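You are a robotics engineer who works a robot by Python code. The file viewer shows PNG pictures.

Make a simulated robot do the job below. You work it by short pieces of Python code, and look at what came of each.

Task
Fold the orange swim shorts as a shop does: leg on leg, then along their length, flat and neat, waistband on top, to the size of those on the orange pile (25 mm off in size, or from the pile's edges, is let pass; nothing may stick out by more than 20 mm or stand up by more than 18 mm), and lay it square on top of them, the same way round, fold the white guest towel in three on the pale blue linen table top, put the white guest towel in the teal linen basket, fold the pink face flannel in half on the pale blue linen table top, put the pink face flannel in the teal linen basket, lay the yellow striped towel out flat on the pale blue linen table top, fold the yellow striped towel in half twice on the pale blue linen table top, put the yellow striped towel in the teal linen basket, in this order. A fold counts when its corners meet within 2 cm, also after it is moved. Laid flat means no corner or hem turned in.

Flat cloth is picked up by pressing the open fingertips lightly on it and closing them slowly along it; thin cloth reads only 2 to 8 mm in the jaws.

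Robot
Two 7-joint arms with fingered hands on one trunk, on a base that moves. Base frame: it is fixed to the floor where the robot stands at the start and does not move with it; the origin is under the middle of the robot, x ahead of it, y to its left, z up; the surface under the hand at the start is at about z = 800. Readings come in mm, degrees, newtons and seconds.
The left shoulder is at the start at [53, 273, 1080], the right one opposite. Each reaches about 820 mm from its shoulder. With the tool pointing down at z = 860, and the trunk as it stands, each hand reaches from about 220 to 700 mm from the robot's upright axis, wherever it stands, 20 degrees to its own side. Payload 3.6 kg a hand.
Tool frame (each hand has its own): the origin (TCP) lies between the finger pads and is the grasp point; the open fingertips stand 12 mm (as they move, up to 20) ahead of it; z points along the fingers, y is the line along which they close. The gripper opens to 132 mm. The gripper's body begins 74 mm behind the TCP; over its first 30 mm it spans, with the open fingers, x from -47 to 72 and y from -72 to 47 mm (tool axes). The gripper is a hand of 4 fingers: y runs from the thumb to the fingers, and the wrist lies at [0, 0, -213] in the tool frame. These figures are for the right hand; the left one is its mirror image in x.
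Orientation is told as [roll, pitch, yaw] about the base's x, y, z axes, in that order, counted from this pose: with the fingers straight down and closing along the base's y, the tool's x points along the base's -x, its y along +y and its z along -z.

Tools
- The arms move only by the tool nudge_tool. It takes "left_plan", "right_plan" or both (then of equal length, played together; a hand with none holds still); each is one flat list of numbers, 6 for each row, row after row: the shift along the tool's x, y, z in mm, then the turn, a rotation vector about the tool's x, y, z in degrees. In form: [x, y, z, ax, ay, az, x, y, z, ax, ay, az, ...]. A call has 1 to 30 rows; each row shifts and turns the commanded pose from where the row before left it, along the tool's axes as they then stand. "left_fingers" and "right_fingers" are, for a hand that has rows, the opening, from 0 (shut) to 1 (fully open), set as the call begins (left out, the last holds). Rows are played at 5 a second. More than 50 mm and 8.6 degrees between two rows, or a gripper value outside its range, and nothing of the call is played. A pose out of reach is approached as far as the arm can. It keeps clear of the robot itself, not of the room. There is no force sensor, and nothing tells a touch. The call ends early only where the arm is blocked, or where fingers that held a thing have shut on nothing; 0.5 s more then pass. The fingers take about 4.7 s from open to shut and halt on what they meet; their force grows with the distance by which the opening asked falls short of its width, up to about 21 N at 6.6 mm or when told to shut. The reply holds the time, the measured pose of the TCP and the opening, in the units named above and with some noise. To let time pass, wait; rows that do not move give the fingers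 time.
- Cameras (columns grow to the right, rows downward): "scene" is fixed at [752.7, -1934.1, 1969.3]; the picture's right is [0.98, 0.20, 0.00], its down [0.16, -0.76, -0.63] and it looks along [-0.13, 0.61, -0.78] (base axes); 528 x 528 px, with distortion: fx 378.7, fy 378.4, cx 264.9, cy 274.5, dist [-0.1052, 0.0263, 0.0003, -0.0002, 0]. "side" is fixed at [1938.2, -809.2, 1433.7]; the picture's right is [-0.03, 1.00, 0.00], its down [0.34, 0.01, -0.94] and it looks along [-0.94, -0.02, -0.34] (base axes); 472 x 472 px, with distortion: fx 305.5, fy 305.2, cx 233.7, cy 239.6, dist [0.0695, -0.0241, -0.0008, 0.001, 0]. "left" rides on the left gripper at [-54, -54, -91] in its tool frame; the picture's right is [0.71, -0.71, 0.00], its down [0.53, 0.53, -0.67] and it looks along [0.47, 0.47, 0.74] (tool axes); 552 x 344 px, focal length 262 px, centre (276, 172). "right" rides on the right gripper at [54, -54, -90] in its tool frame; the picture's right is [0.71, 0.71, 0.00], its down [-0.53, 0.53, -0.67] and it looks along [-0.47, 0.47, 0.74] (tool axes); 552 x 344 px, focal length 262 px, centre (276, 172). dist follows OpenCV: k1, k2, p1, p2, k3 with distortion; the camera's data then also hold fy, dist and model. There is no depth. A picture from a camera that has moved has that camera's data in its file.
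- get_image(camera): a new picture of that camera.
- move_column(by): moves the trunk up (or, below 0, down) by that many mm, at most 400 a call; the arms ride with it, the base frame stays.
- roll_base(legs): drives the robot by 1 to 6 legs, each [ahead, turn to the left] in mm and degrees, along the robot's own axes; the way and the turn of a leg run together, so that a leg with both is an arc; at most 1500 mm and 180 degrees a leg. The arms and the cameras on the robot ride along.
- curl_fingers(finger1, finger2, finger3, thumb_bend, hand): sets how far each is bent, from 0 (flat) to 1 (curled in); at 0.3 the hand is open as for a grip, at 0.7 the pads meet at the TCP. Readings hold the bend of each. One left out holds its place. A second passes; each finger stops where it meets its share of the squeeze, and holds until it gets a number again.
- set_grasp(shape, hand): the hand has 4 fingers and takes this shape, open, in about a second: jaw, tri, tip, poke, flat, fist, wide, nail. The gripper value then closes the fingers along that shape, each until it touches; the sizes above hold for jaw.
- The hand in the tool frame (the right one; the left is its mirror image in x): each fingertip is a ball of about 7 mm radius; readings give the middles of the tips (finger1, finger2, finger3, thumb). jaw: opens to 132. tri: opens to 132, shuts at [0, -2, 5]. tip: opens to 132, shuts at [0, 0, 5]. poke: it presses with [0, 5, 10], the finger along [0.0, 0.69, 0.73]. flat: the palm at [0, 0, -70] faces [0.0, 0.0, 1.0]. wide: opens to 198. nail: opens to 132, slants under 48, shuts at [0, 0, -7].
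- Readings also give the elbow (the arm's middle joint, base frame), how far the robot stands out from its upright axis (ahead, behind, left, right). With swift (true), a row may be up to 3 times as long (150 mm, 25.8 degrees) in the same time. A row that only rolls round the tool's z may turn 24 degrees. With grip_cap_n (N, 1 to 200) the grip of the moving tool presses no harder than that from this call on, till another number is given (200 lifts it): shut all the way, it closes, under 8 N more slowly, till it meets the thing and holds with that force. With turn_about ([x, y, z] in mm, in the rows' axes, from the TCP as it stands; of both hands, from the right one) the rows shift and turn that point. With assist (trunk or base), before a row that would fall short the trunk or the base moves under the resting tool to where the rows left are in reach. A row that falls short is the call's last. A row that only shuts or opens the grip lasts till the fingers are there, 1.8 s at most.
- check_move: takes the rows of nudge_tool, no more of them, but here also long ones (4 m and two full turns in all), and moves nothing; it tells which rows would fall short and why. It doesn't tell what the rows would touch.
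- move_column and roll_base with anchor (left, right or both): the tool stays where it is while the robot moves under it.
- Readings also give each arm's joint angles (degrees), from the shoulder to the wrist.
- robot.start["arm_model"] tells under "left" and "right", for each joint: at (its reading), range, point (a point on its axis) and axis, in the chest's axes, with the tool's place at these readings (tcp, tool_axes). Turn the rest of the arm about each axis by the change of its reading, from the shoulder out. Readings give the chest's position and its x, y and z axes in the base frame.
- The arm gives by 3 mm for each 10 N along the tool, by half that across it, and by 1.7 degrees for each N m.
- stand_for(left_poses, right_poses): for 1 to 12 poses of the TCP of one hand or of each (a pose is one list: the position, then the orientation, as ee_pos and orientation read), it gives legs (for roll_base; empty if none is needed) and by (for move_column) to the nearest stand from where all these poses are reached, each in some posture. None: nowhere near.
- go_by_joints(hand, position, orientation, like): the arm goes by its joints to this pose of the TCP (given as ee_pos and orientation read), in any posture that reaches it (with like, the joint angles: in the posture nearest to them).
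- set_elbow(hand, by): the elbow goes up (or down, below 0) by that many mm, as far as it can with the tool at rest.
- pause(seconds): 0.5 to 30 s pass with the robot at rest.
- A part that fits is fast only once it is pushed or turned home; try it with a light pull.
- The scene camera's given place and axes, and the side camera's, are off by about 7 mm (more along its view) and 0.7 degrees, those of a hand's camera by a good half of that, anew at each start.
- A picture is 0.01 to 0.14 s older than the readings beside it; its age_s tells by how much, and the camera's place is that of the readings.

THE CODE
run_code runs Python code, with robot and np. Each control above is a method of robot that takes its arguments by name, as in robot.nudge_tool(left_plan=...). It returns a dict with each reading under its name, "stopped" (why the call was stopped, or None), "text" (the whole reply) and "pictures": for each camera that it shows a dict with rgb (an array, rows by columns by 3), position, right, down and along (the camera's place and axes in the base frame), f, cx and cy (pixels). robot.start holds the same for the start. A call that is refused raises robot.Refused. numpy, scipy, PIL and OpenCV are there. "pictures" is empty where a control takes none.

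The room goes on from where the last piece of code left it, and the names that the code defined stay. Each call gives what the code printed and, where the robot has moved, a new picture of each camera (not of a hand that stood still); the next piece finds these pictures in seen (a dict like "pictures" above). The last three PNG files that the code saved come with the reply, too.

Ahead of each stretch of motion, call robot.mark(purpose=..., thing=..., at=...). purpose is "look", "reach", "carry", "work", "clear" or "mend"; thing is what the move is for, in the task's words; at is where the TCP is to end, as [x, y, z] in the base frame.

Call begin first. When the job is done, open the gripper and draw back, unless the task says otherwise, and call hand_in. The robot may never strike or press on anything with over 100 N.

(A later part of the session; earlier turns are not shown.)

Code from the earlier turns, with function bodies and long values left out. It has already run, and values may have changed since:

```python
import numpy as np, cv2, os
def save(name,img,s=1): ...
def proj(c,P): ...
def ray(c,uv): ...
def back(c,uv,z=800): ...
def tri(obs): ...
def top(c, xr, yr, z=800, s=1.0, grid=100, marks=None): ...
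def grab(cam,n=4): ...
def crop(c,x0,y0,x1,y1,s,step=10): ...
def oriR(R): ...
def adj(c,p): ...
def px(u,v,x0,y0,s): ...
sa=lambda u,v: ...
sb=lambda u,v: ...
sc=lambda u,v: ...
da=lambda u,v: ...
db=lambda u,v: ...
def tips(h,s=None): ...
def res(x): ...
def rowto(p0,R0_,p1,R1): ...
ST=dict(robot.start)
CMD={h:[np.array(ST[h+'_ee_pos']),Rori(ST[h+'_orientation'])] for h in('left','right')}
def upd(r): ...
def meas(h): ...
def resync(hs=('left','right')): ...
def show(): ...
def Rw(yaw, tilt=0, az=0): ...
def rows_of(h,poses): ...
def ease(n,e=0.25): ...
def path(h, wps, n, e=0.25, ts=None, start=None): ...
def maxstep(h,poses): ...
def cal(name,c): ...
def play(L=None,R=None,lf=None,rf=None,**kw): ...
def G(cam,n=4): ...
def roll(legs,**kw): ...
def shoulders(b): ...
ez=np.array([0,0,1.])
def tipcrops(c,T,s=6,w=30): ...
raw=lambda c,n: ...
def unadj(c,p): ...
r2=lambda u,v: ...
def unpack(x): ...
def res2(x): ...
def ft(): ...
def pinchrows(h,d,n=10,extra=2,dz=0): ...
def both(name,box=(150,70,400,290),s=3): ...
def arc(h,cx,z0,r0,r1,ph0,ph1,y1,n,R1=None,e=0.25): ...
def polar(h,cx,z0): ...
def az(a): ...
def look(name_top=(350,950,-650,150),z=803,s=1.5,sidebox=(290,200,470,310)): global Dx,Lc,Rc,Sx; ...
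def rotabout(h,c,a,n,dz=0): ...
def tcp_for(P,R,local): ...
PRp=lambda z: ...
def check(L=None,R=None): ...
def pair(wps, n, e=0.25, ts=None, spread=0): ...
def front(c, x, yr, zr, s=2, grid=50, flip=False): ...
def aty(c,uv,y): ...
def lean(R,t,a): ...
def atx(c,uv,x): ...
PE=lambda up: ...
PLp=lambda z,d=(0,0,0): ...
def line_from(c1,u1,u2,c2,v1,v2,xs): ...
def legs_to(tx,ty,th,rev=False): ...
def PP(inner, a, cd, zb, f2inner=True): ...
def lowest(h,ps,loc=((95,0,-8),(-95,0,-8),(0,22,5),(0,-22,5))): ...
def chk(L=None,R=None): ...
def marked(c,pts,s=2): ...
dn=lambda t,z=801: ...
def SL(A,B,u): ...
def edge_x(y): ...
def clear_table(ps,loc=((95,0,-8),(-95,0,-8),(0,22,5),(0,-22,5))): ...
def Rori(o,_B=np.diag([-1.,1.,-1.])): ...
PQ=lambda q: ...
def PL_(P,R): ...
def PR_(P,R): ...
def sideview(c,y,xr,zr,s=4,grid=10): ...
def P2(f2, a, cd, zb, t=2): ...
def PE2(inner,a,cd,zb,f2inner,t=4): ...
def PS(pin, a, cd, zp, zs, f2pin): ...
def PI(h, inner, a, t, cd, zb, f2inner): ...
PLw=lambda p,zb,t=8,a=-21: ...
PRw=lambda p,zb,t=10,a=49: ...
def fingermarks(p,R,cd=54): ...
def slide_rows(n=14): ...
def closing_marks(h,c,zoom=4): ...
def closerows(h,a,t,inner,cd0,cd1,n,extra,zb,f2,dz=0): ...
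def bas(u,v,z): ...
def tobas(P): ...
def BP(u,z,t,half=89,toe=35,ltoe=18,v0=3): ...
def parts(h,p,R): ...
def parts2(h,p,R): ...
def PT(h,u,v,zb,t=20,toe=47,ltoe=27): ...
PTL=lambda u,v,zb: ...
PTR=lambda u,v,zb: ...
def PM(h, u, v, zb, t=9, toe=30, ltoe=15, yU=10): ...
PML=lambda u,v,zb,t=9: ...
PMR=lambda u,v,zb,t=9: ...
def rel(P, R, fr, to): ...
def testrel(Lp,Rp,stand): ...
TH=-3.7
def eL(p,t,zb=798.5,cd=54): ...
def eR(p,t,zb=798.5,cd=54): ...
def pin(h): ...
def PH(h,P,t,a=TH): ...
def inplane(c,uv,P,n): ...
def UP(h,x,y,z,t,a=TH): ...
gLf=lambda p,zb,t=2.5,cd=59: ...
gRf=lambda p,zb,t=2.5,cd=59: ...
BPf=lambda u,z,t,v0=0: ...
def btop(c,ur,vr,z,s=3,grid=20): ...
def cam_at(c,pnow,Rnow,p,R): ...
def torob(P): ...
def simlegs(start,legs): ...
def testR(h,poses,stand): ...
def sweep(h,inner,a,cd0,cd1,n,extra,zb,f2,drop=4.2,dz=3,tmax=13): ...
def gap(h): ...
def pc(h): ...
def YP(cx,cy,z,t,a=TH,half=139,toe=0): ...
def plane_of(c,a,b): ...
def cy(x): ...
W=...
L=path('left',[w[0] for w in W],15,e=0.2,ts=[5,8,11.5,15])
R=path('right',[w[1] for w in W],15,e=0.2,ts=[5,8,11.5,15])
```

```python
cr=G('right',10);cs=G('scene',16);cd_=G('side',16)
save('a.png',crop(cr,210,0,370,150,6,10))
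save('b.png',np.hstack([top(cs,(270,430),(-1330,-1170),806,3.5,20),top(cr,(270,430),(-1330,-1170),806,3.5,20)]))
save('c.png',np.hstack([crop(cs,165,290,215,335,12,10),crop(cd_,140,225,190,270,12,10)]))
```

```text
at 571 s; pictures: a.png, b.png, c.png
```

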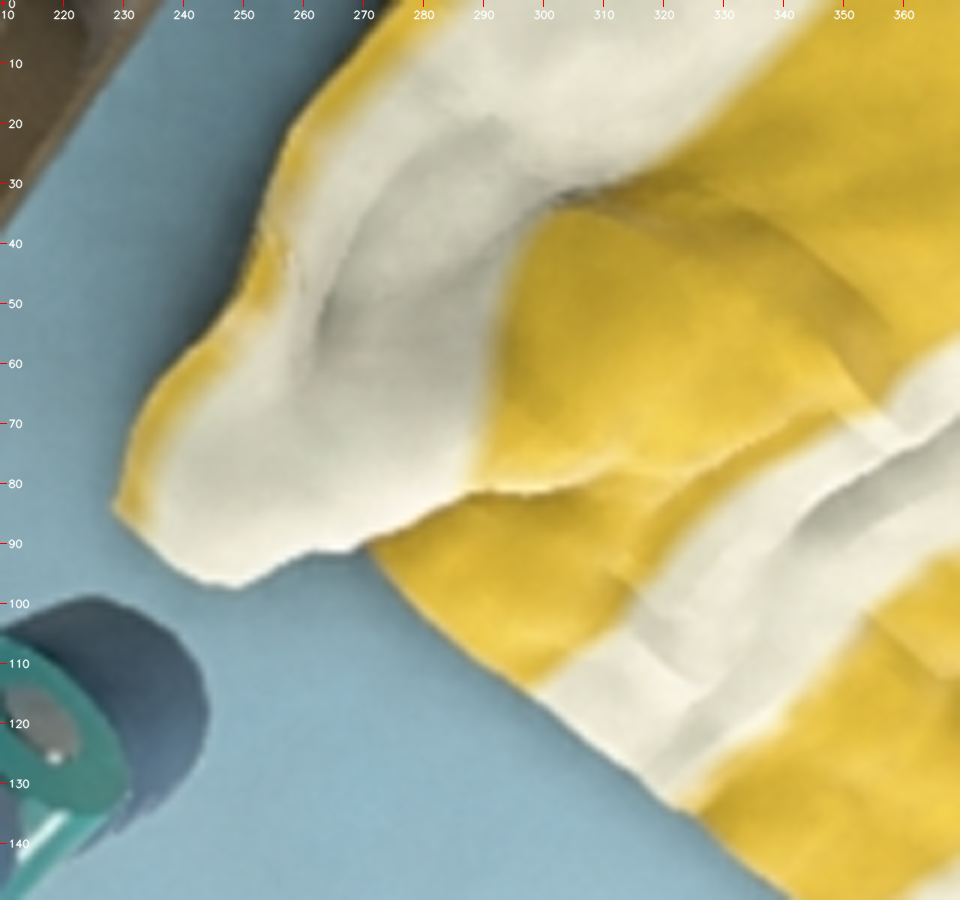

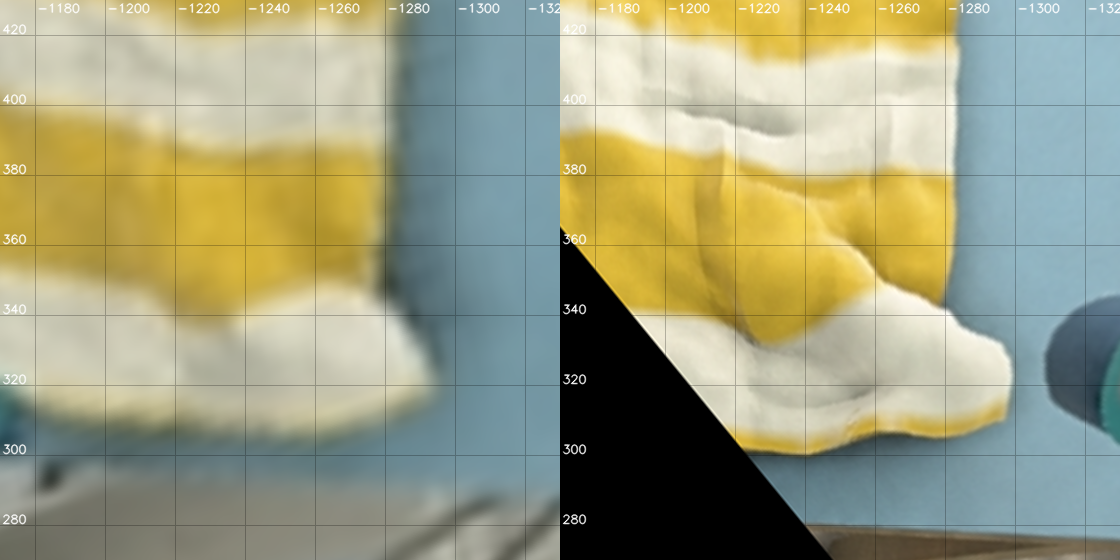

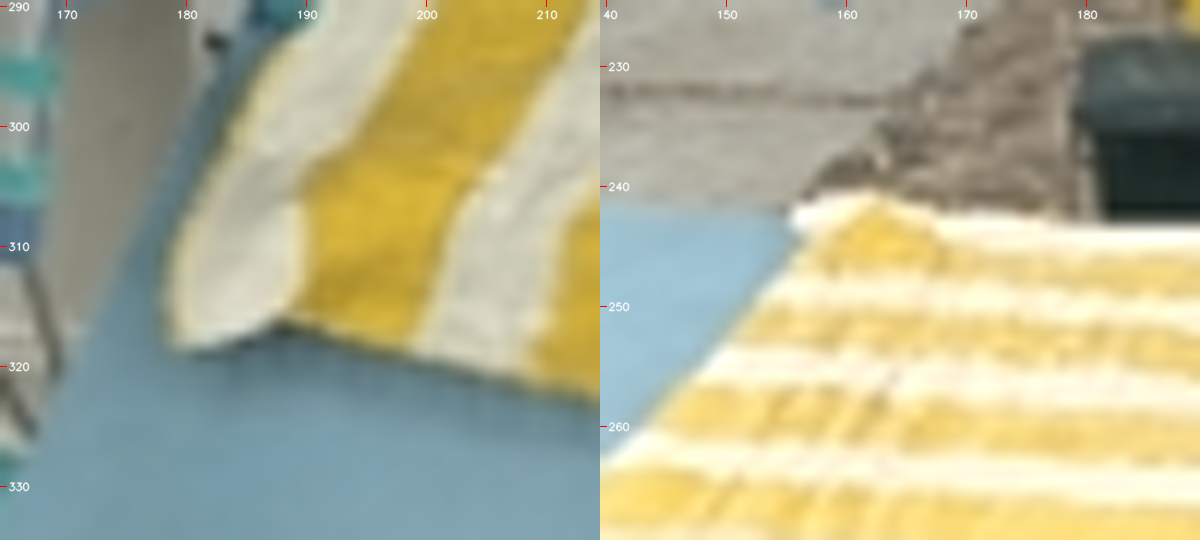

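```python
a_=-5
p0=PI('right',(319,-1287),a_,3,59,802.5,True);p1=PI('right',(294,-1272),a_,3,59,802.5,True)
R=path('right',[(p0[0]+ez*28,p0[1]),p0],9,e=0.3,ts=[5.5,9])
R2=path('right',[p1],5,e=0.3,start=p0)
R3=path('right',[(p1[0]+ez*30,p1[1]),UP('right',315,-1252,935,5,a_)],7,e=0.3,start=p1,ts=[2.5,7])
if check(None,R+R2+R3):
    robot.mark(purpose='work',thing='yellow striped towel',at=[float(v) for v in p1[0]])
    play(None,R+R2);show();print(tips('right',ST).round(1))
    cr=G('right',6);cs=G('scene',8)
    save('a.png',cr['rgb'],2)
    save('b.png',np.hstack([top(cs,(250,430),(-1330,-1170),804,3.5,20),top(cr,(250,430),(-1330,-1170),804,3.5,20)]))
```

```text
right n 21 max step 32.8 0.5
every row is in reach
left [350.5, -968.5, 940.4] [-5.2, 0.1, 85.0] err [ 0.13  0.26 -2.05] w 45.5 q [59.8, 14.1, -71.4, 109.8, 54.8, -102.4, -75.5] elb [370.9, -695.8, 1121.0]
right [264.7, -1269.0, 810.9] [3.1, 0.2, -95.0] err [ 0.31  0.41 -2.05] w 44.7 q [3.2, 51.8, -37.7, 121.9, 37.7, -83.1, 43.5] elb [-18.1, -1436.1, 1061.0]
t 574.3 base [13.7, -922.2, -10.2] chest [58.3, -911.3, 1270.2] [-542.0, 134.0]
[[  272.  -1173.4   819.9]
 [  295.  -1272.    807.5]
 [  255.7 -1364.7   819.5]
 [  236.5 -1266.4   804.9]]
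at 574 s; pictures: scene, right, side, a.png, b.png
```

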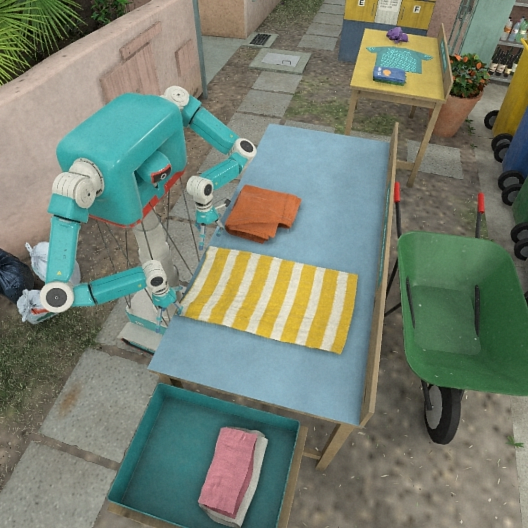

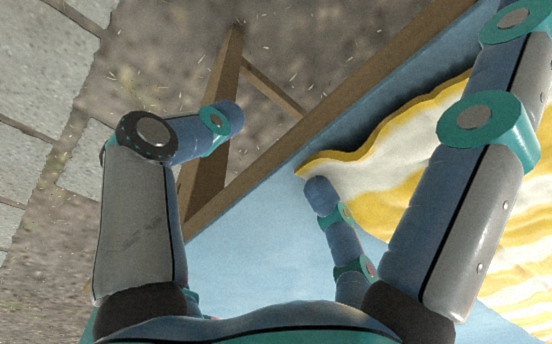

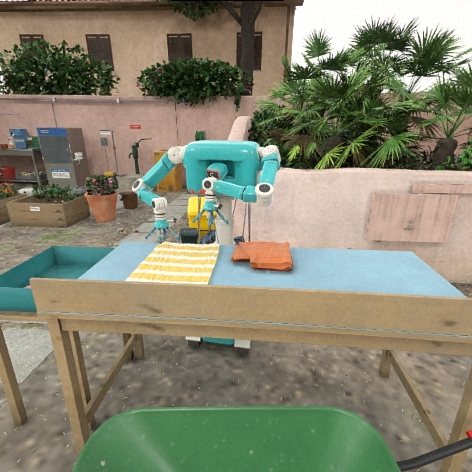

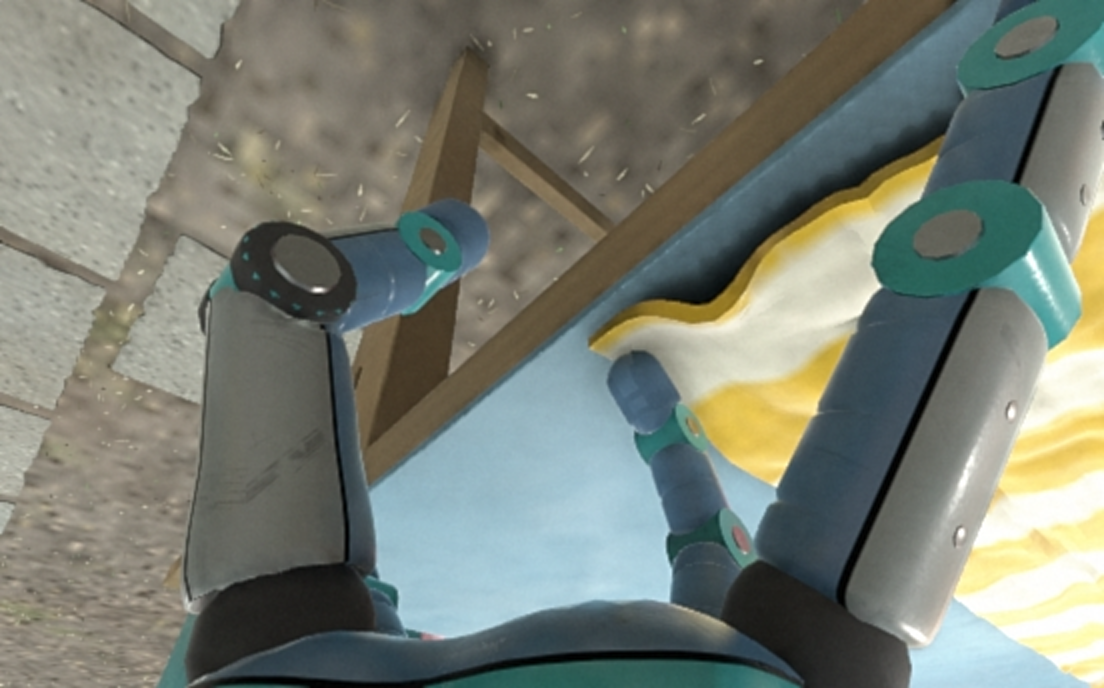

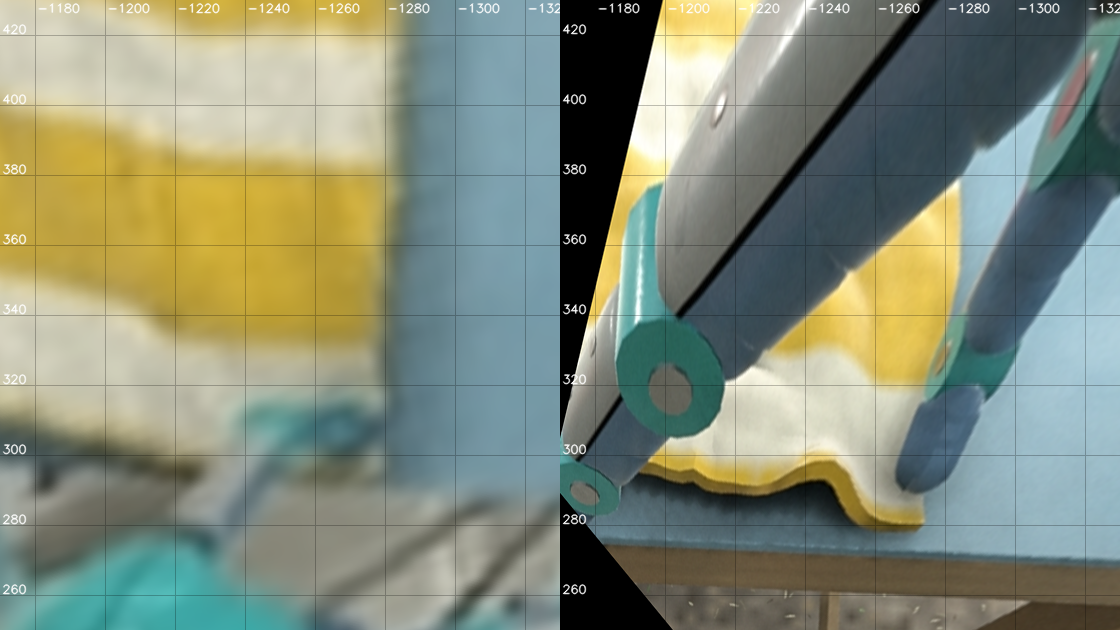

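```python
p2=PI('right',(293,-1282),a_,3,59,802.5,True)
R=path('right',[p2,(p2[0]+np.array([2,0,25]),p2[1]),UP('right',315,-1252,935,5,a_)],10,e=0.2,ts=[2.5,5,10])
robot.mark(purpose='clear',thing='yellow striped towel',at=[315.,-1252.,935.])
play(None,R);show()
cr=G('right',6);cs=G('scene',12);cd_=G('side',8)
save('a.png',cr['rgb'],2)
save('c.png',top(cs,(230,1020),(-1400,-800),803,1.3,50))
save('b.png',crop(cd_,115,225,245,295,8,10))
```

```text
left [350.4, -968.7, 940.7] [-5.2, 0.1, 85.0] err [ 0.03  0.06 -1.75] w 45.5 q [59.9, 14.1, -71.3, 109.9, 54.9, -102.5, -75.4] elb [370.9, -695.8, 1121.0]
right [315.4, -1251.8, 932.1] [4.9, 0.2, -95.1] err [ 0.4  0.2 -2.9] w 44.3 q [18.1, 53.4, -31.4, 132.1, 52.4, -100.4, 52.2] elb [52.9, -1450.1, 1087.9]
t 576.7 base [13.7, -922.1, -10.2] chest [58.2, -911.5, 1269.3] [-542.0, 134.0]
at 577 s; pictures: scene, right, side, a.png, c.png, b.png
```

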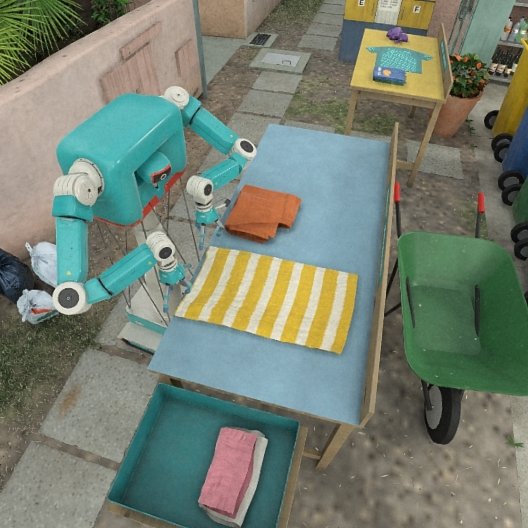

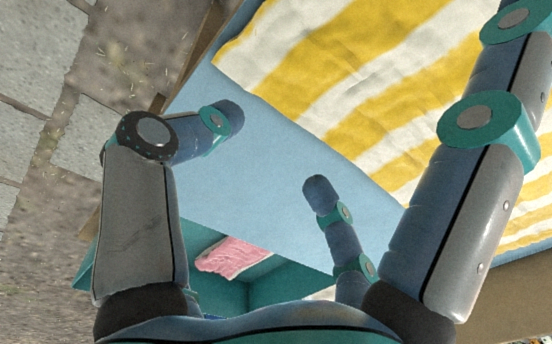

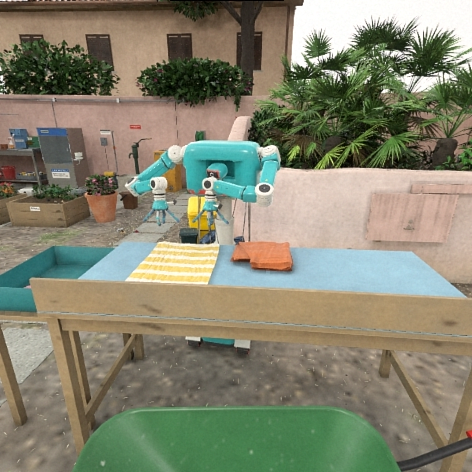

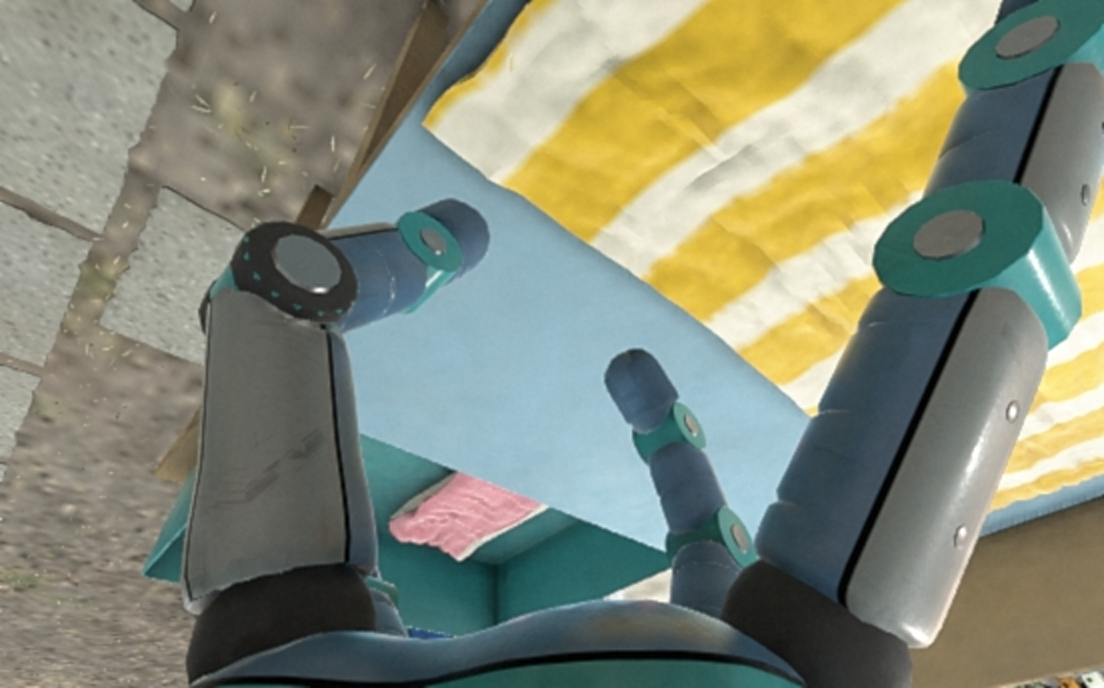

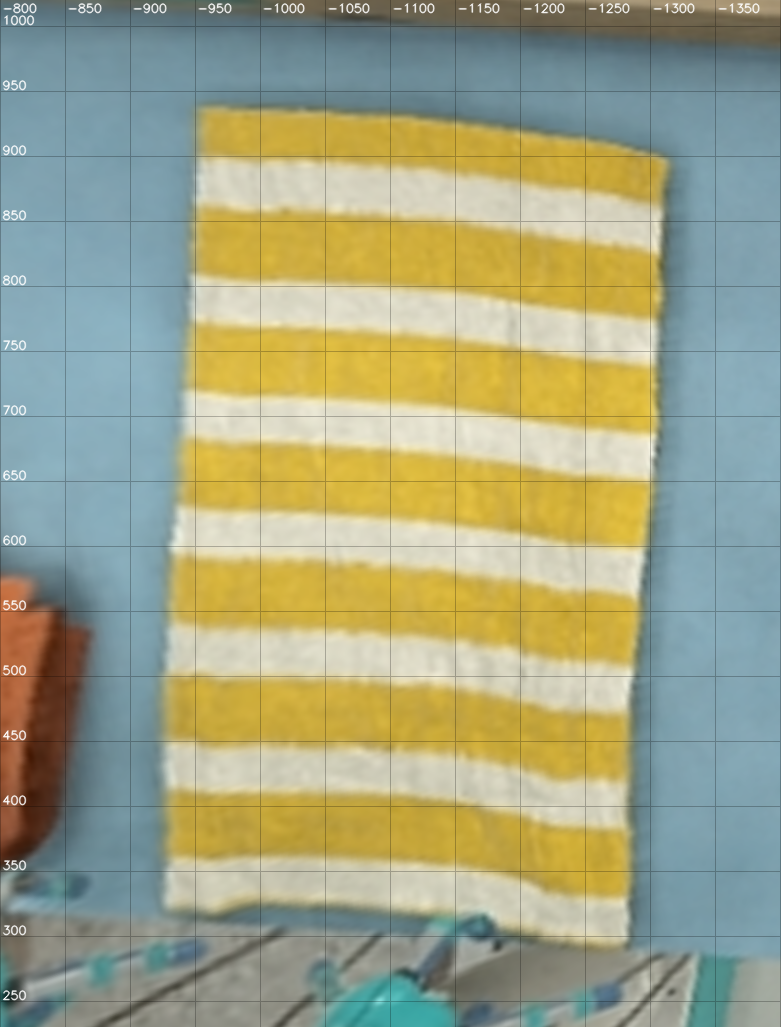

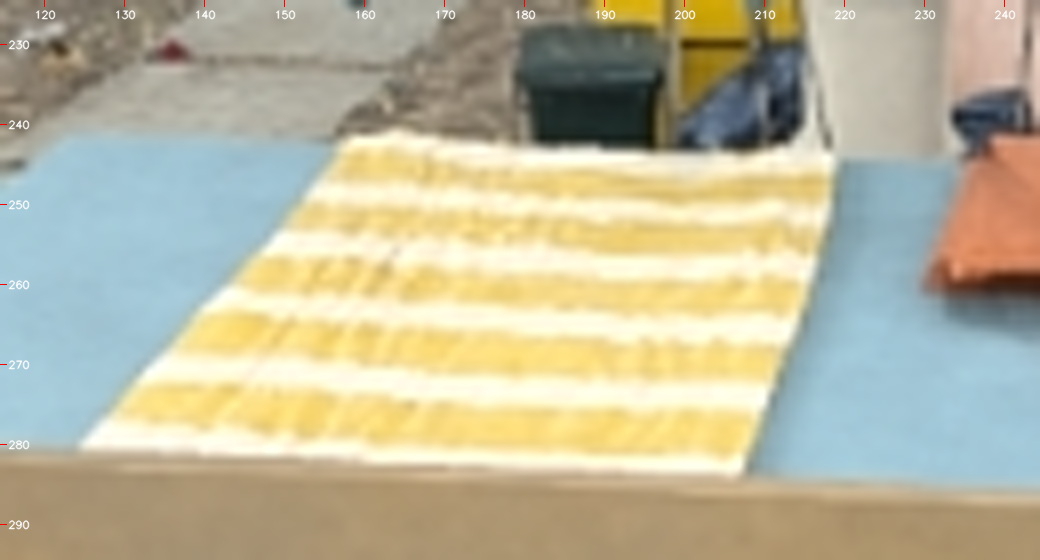

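```python
cur=tuple(ST['robot x, y, heading'])
for stand in ((-30,-1085,-4),(-10,-1085,-4),(-50,-1085,-4)):
    Lp=[eL((345,-957),28,801,59),eL((315,-955),28,801,59),eL((315,-955),28,805,19)]
    Rp=[eR((312,-1252),28,801,59),eR((292,-1251),28,801,59),eR((292,-1251),28,805,19)]
    testrel(Lp,Rp,stand)
print(legs_to(-35,-1085,-4))
```

```text
(-30, -1085, -4) ['every row is in reach']
(-10, -1085, -4) ['every row is in reach']
(-50, -1085, -4) ['every row is in reach']
[[0, -96.44437251105195], [170.0238218603499, 0], [0, 102.64437251105198]]
at 577 s; pictures: scene, side
```

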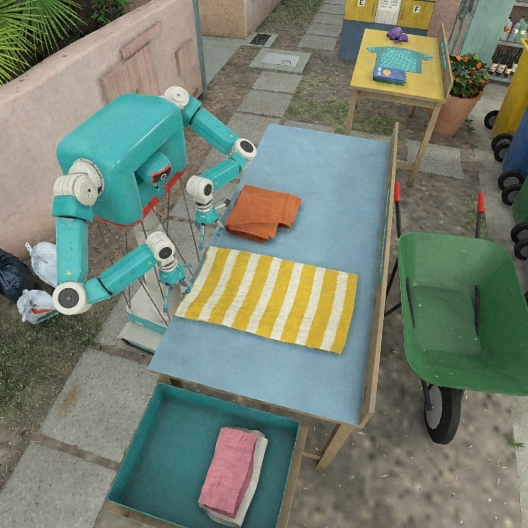

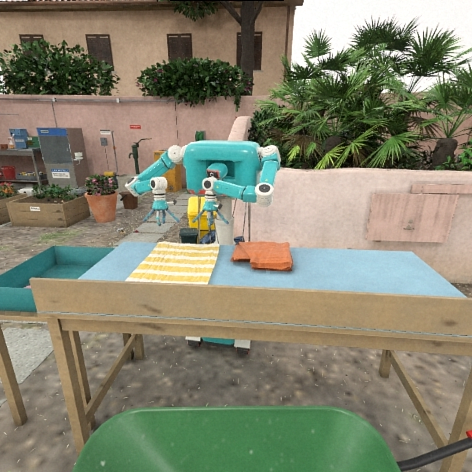

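```python
legs=[[-20,87],[-143,0],[0,-80.8]];print(simlegs(cur,legs))
robot.mark(purpose='reach',thing='yellow striped towel',at=[290.,-1252.,815.])
roll(legs);show()
cs=G('scene',8);cl=G('left',4);cr=G('right',4)
save('b.png',np.vstack([cl['rgb'],cr['rgb']]),1.6)
```

```text
[(-1, -932, 76.8), (-34, -1071, 76.8), (-34, -1071, -4.0)]
left [311.5, -1053.6, 939.9] [-4.8, -0.1, 93.9] err [0. 0. 0.] w 45.5 q [58.4, 17.9, -70.9, 113.6, 55.0, -101.5, -76.2] elb [286.9, -756.1, 1117.9]
right [323.4, -1340.0, 930.7] [5.1, 0.5, -86.0] err [0. 0. 0.] w 44.3 q [20.8, 50.6, -33.9, 132.8, 51.0, -103.9, 55.3] elb [112.0, -1562.0, 1080.9]
t 585.6 base [-24.0, -1053.4, -1.0] chest [14.7, -1069.4, 1269.4] [-542.0, 134.0]
at 586 s; pictures: scene, right, left, side, b.png
```

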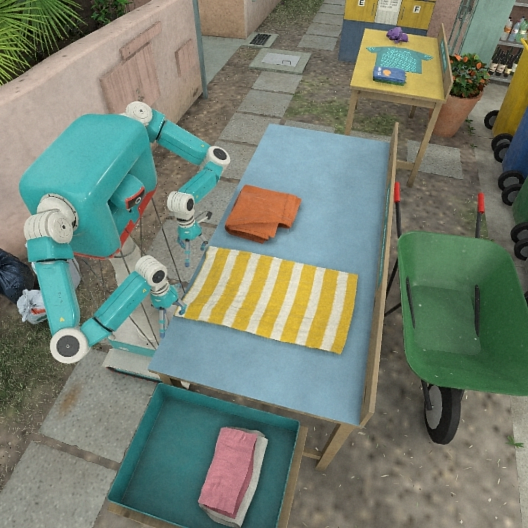

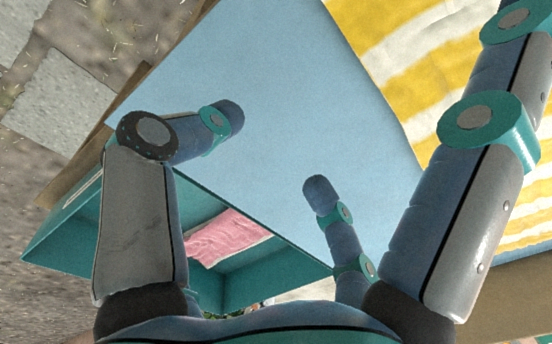

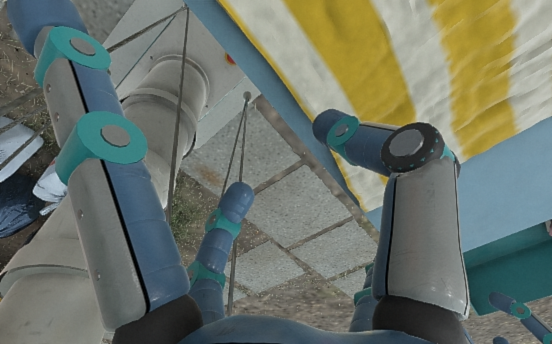

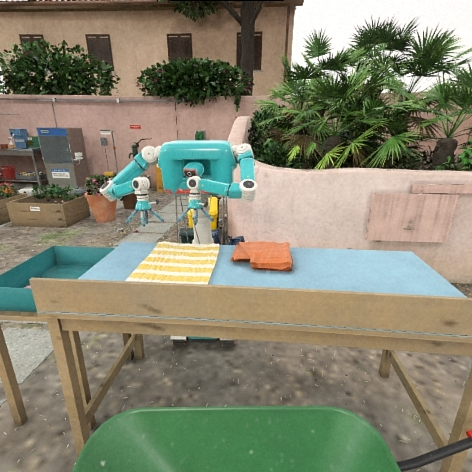

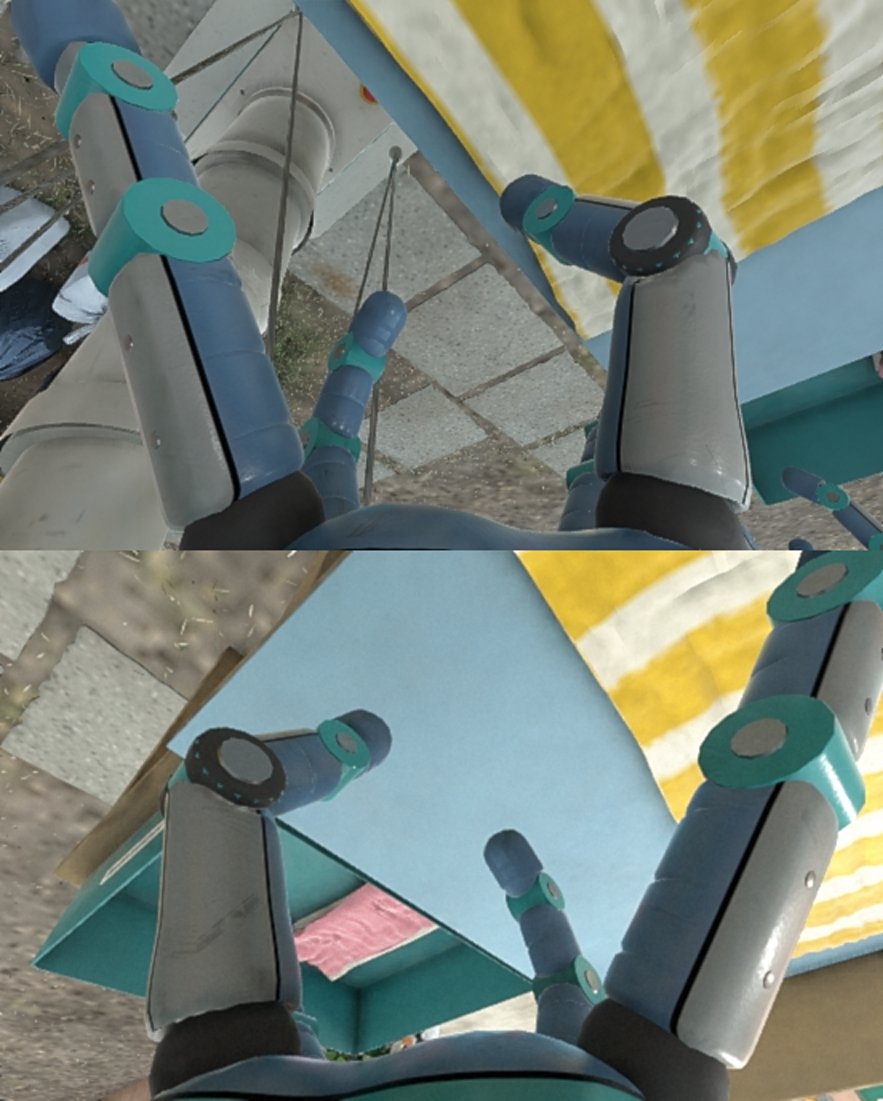

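```python
hl=eL((338,-960),28,826,59);hr=eR((307,-1252),28,826,59)
L=path('left',[(hl[0]+np.array([0,-10,40]),hl[1]),hl],12,e=0.3,ts=[8.5,12]);R=path('right',[(hr[0]+np.array([3,-10,40]),hr[1]),hr],12,e=0.3,ts=[8.5,12])
if check(L,R):
    play(L,R);show()
    cl=G('left',6);cr=G('right',6)
    save('b.png',np.vstack([cl['rgb'],cr['rgb']]),1.6)
    save('a.png',np.hstack([top(cl,(270,400),(-1020,-890),804,4.5,10),top(cr,(240,370),(-1320,-1190),804,4.5,10)]))
    save('c.png',np.hstack([top(cl,(270,400),(-1020,-890),798,4.5,10),top(cr,(240,370),(-1320,-1190),798,4.5,10)]))
```

```text
left n 12 max step 17.6 3.4
right n 12 max step 17.6 3.4
every row is in reach
left [310.9, -955.2, 825.3] [-27.7, 0.4, 86.5] err [1.24 2.97 1.73] w 45.5 q [46.1, 33.0, -94.7, 121.2, 11.6, -87.0, -75.1] elb [235.0, -659.8, 1082.1]
right [279.2, -1246.7, 826.7] [28.2, 0.4, -93.8] err [0.54 3.47 3.13] w 44.3 q [6.3, 35.3, -61.2, 129.1, -7.1, -89.7, 71.1] elb [36.1, -1496.0, 999.9]
t 589.1 base [-23.9, -1053.4, -1.0] chest [14.5, -1069.1, 1269.4] [-542.0, 134.0]
at 589 s; pictures: scene, right, left, side, b.png, a.png, c.png
```

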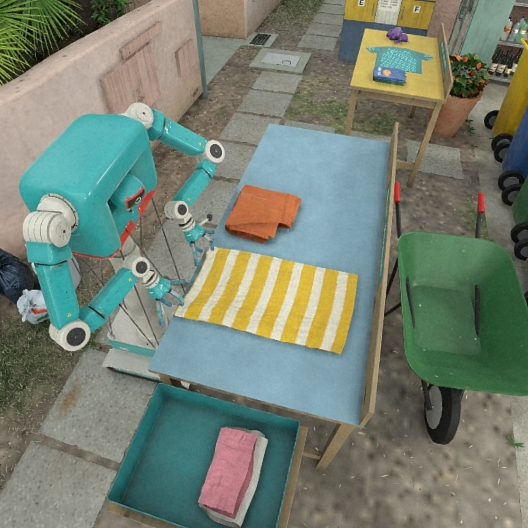

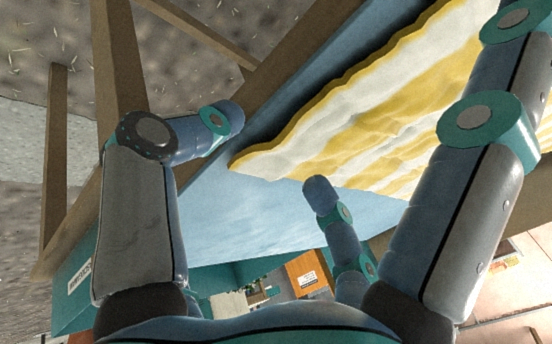

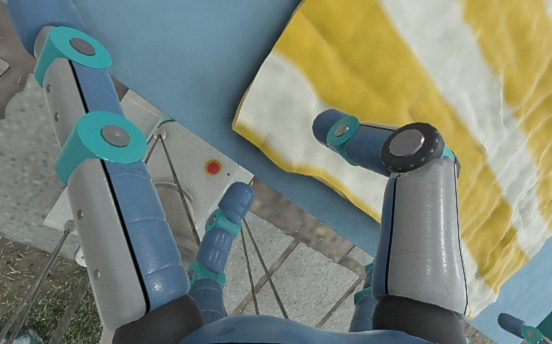

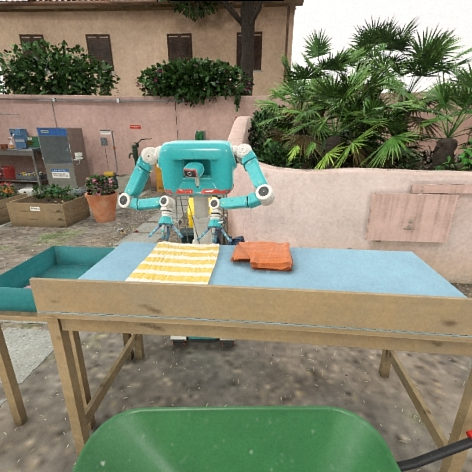

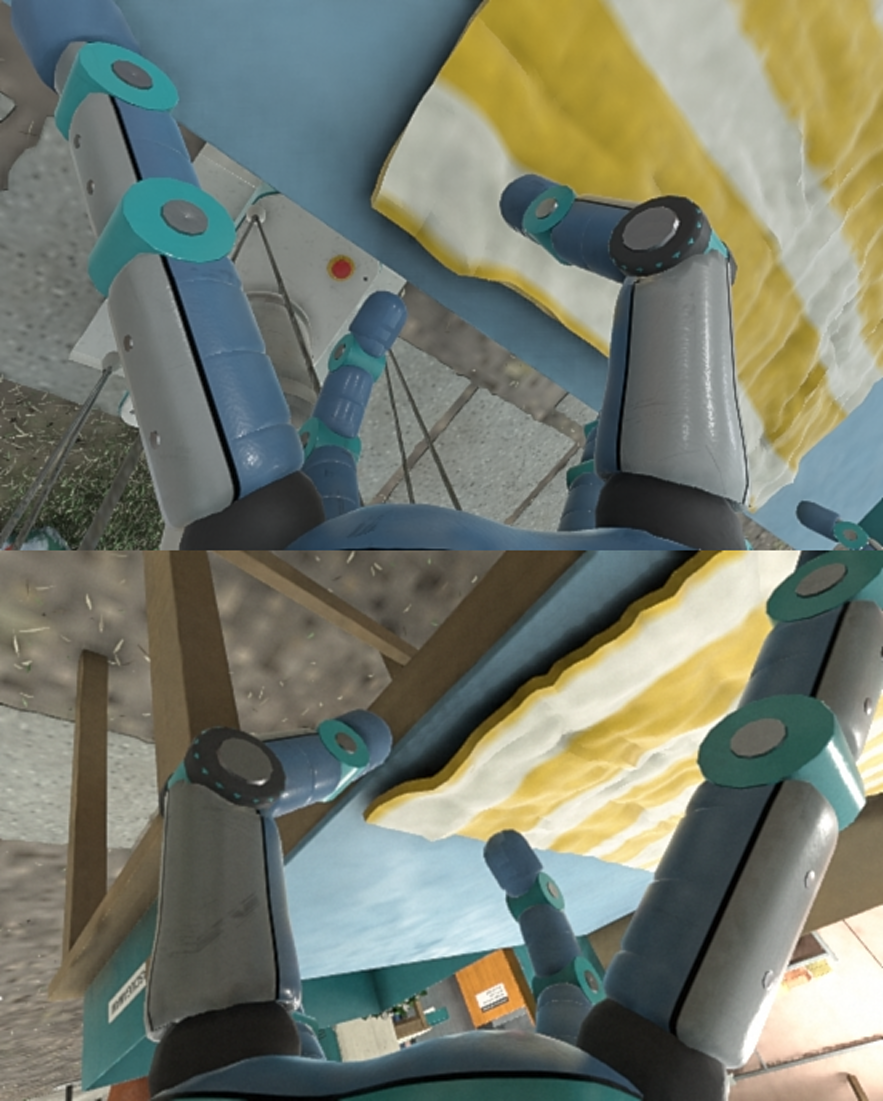

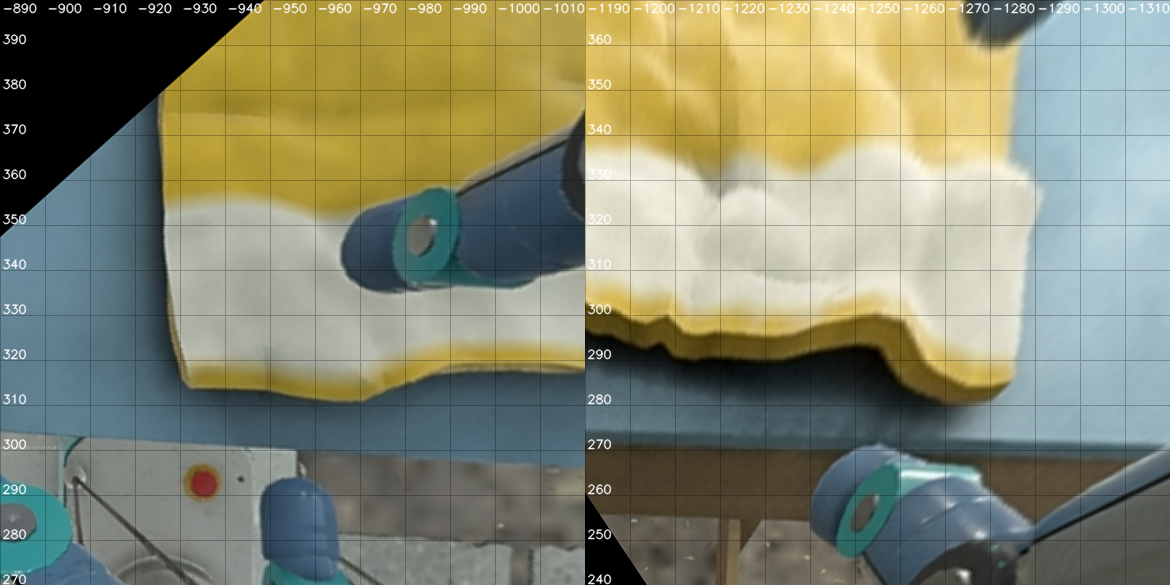

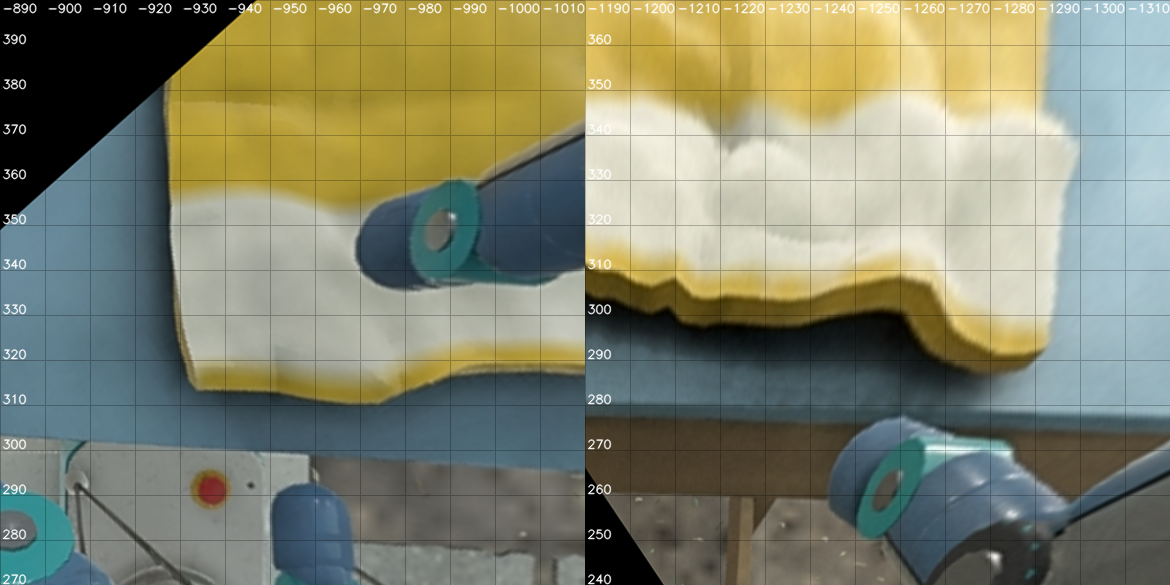

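```python
eLr=meas('left')[0]-CMD['left'][0];eRr=meas('right')[0]-CMD['right'][0]
def off(p,e):return (p[0]-e,p[1])
pl0=off(eL((339,-961),28,800.3,59),eLr);pl1=off(eL((308,-959),28,800.3,59),eLr)
pr0=off(eR((311,-1254),28,800.3,59),eRr);pr1=off(eR((286,-1252.5),28,800.3,59),eRr)
L=path('left',[pl0],4,e=0.35)+path('left',[pl1],5,e=0.3,start=pl0)
R=path('right',[pr0],4,e=0.35)+path('right',[pr1],5,e=0.3,start=pr0)
if check(L,R):
    play(L,R);show();print(tips('left',ST).round(1),tips('right',ST).round(1))
    cl=G('left',6);cr=G('right',6)
    save('b.png',np.hstack([crop(cl,170,70,390,260,3,20),crop(cr,170,70,390,260,3,20)]))
    save('a.png',np.hstack([top(cl,(240,370),(-1020,-890),802,4.5,10),top(cr,(220,350),(-1320,-1190),802,4.5,10)]))
```

```text
left n 9 max step 8.6 0.0
right n 9 max step 9.2 0.0
every row is in reach
left [281.8, -958.8, 800.0] [-28.6, 0.7, 86.7] err [3.37 1.34 3.87] w 46.3 q [41.9, 30.3, -98.5, 119.1, 4.9, -87.8, -72.4] elb [218.2, -667.1, 1059.0]
right [258.3, -1250.8, 798.6] [28.3, 0.4, -93.7] err [1.17 3.34 3.87] w 44.2 q [2.6, 36.2, -63.7, 126.1, -11.5, -84.6, 73.1] elb [15.0, -1500.0, 999.0]
t 591.3 base [-23.9, -1053.4, -1.0] chest [14.5, -1069.4, 1269.1] [-542.0, 134.0]
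[[  283.1  -861.7   807.4]
 [  259.1  -957.6   782. ]
 [  273.5 -1053.    808. ]
 [  312.2  -961.    809.8]] [[  259.8 -1154.9   806.6]
 [  287.7 -1253.2   807. ]
 [  247.7 -1346.5   805.8]
 [  235.3 -1249.1   781.1]]
at 591 s; pictures: scene, right, left, side, b.png, a.png
```

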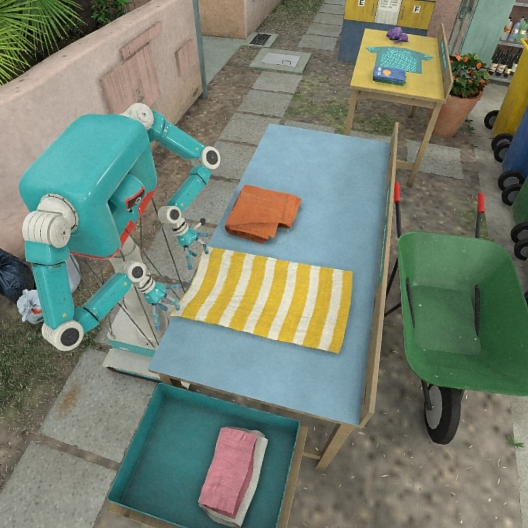

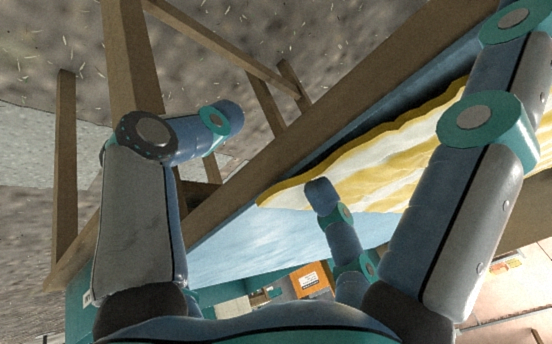

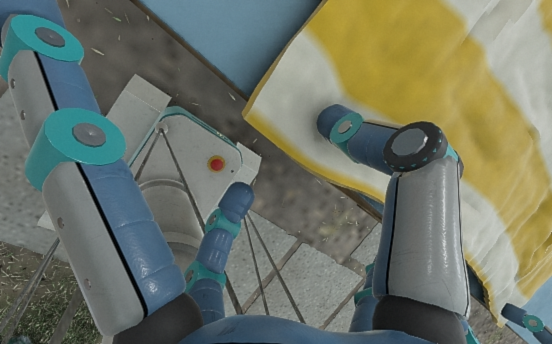

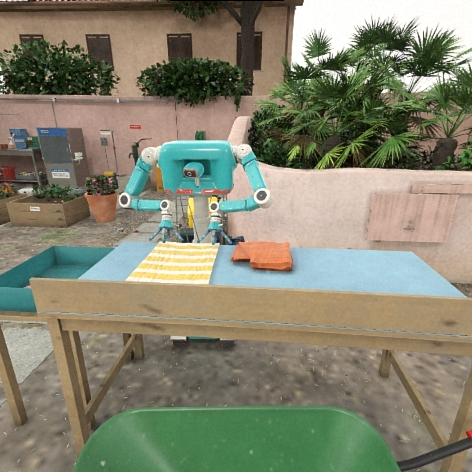

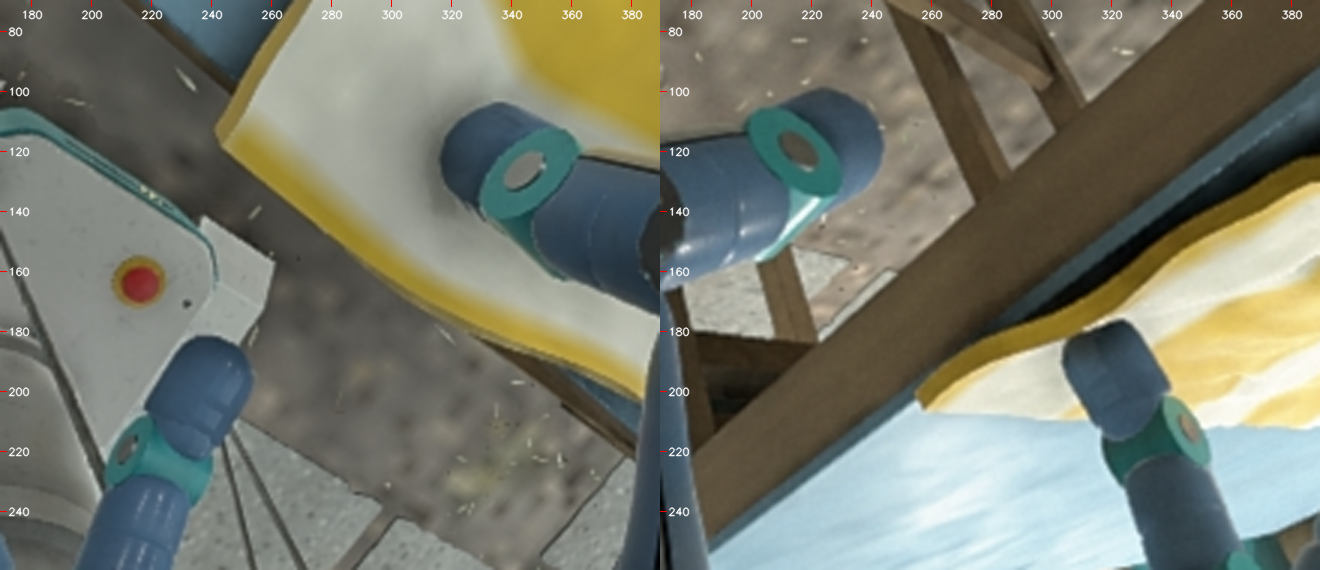

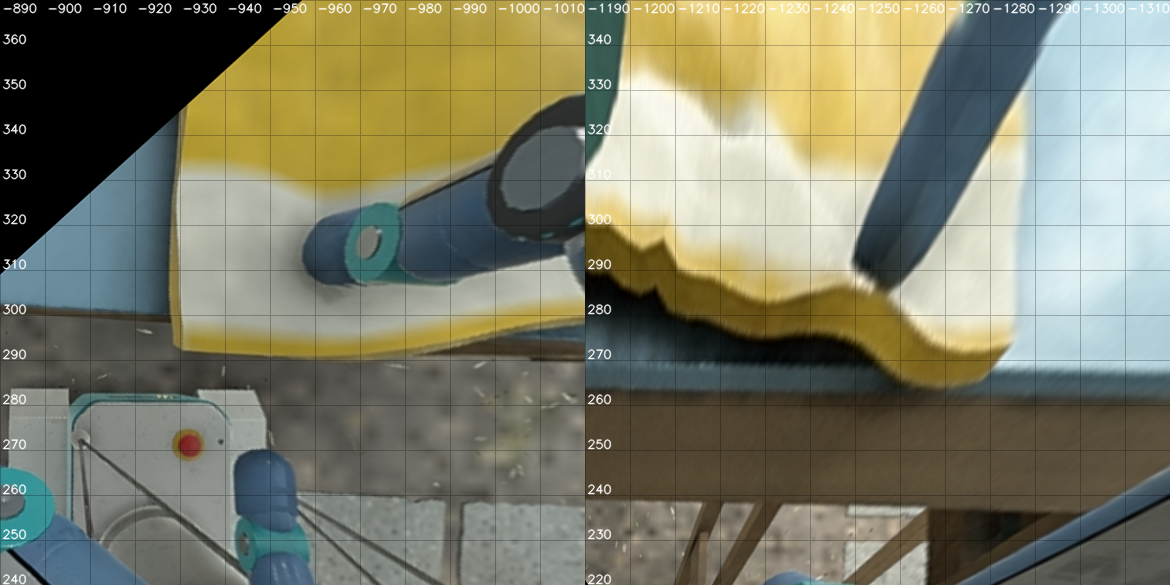

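```python
il=(304.5,-959);ir=(283.5,-1252.5)
L=[off(eL(il,28,800.8,59),eLr)]+[off(p,eLr) for p in closerows('left',TH,28,il,59,19,7,3,801,False,dz=5)]
R=[off(eR(ir,28,800.8,59),eRr)]+[off(p,eRr) for p in closerows('right',TH,28,ir,59,19,7,3,801,True,dz=5)]
play(L[:1],R[:1]);play(L[1:],R[1:],lf=0,rf=0);show();print(tips('left',ST).round(1),tips('right',ST).round(1),gap('left'),gap('right'))
cl=G('left',6);cr=G('right',6)
save('b.png',np.hstack([crop(cl,170,70,390,260,3,20),crop(cr,170,70,390,260,3,20)]))
```

```text
left [292.9, -958.6, 812.7] [-27.9, 0.5, 86.7] err [0.35 2.67 1.48] w 16.4 q [43.8, 31.2, -96.7, 120.4, 8.3, -88.1, -73.5] elb [226.1, -665.1, 1069.0]
right [273.4, -1252.2, 814.8] [28.2, 0.3, -94.0] err [1.15 3.07 4.98] w 0.0 q [5.3, 36.4, -62.2, 127.9, -8.1, -87.5, 72.4] elb [30.2, -1501.0, 1001.9]
t 594.5 base [-23.9, -1053.4, -1.0] chest [14.3, -1069.1, 1269.3] [-542.0, 134.0]
[[  295.3  -866.4   816.7]
 [  294.5  -958.3   806.7]
 [  285.2 -1049.    818.3]
 [  319.4  -960.8   820.9]] [[  277.4 -1161.9   819.1]
 [  279.1 -1252.5   808.8]
 [  265.  -1341.8   818.7]
 [  271.8 -1252.2   806.3]] 28.7 7.7
at 594 s; pictures: scene, right, left, side, b.png
```

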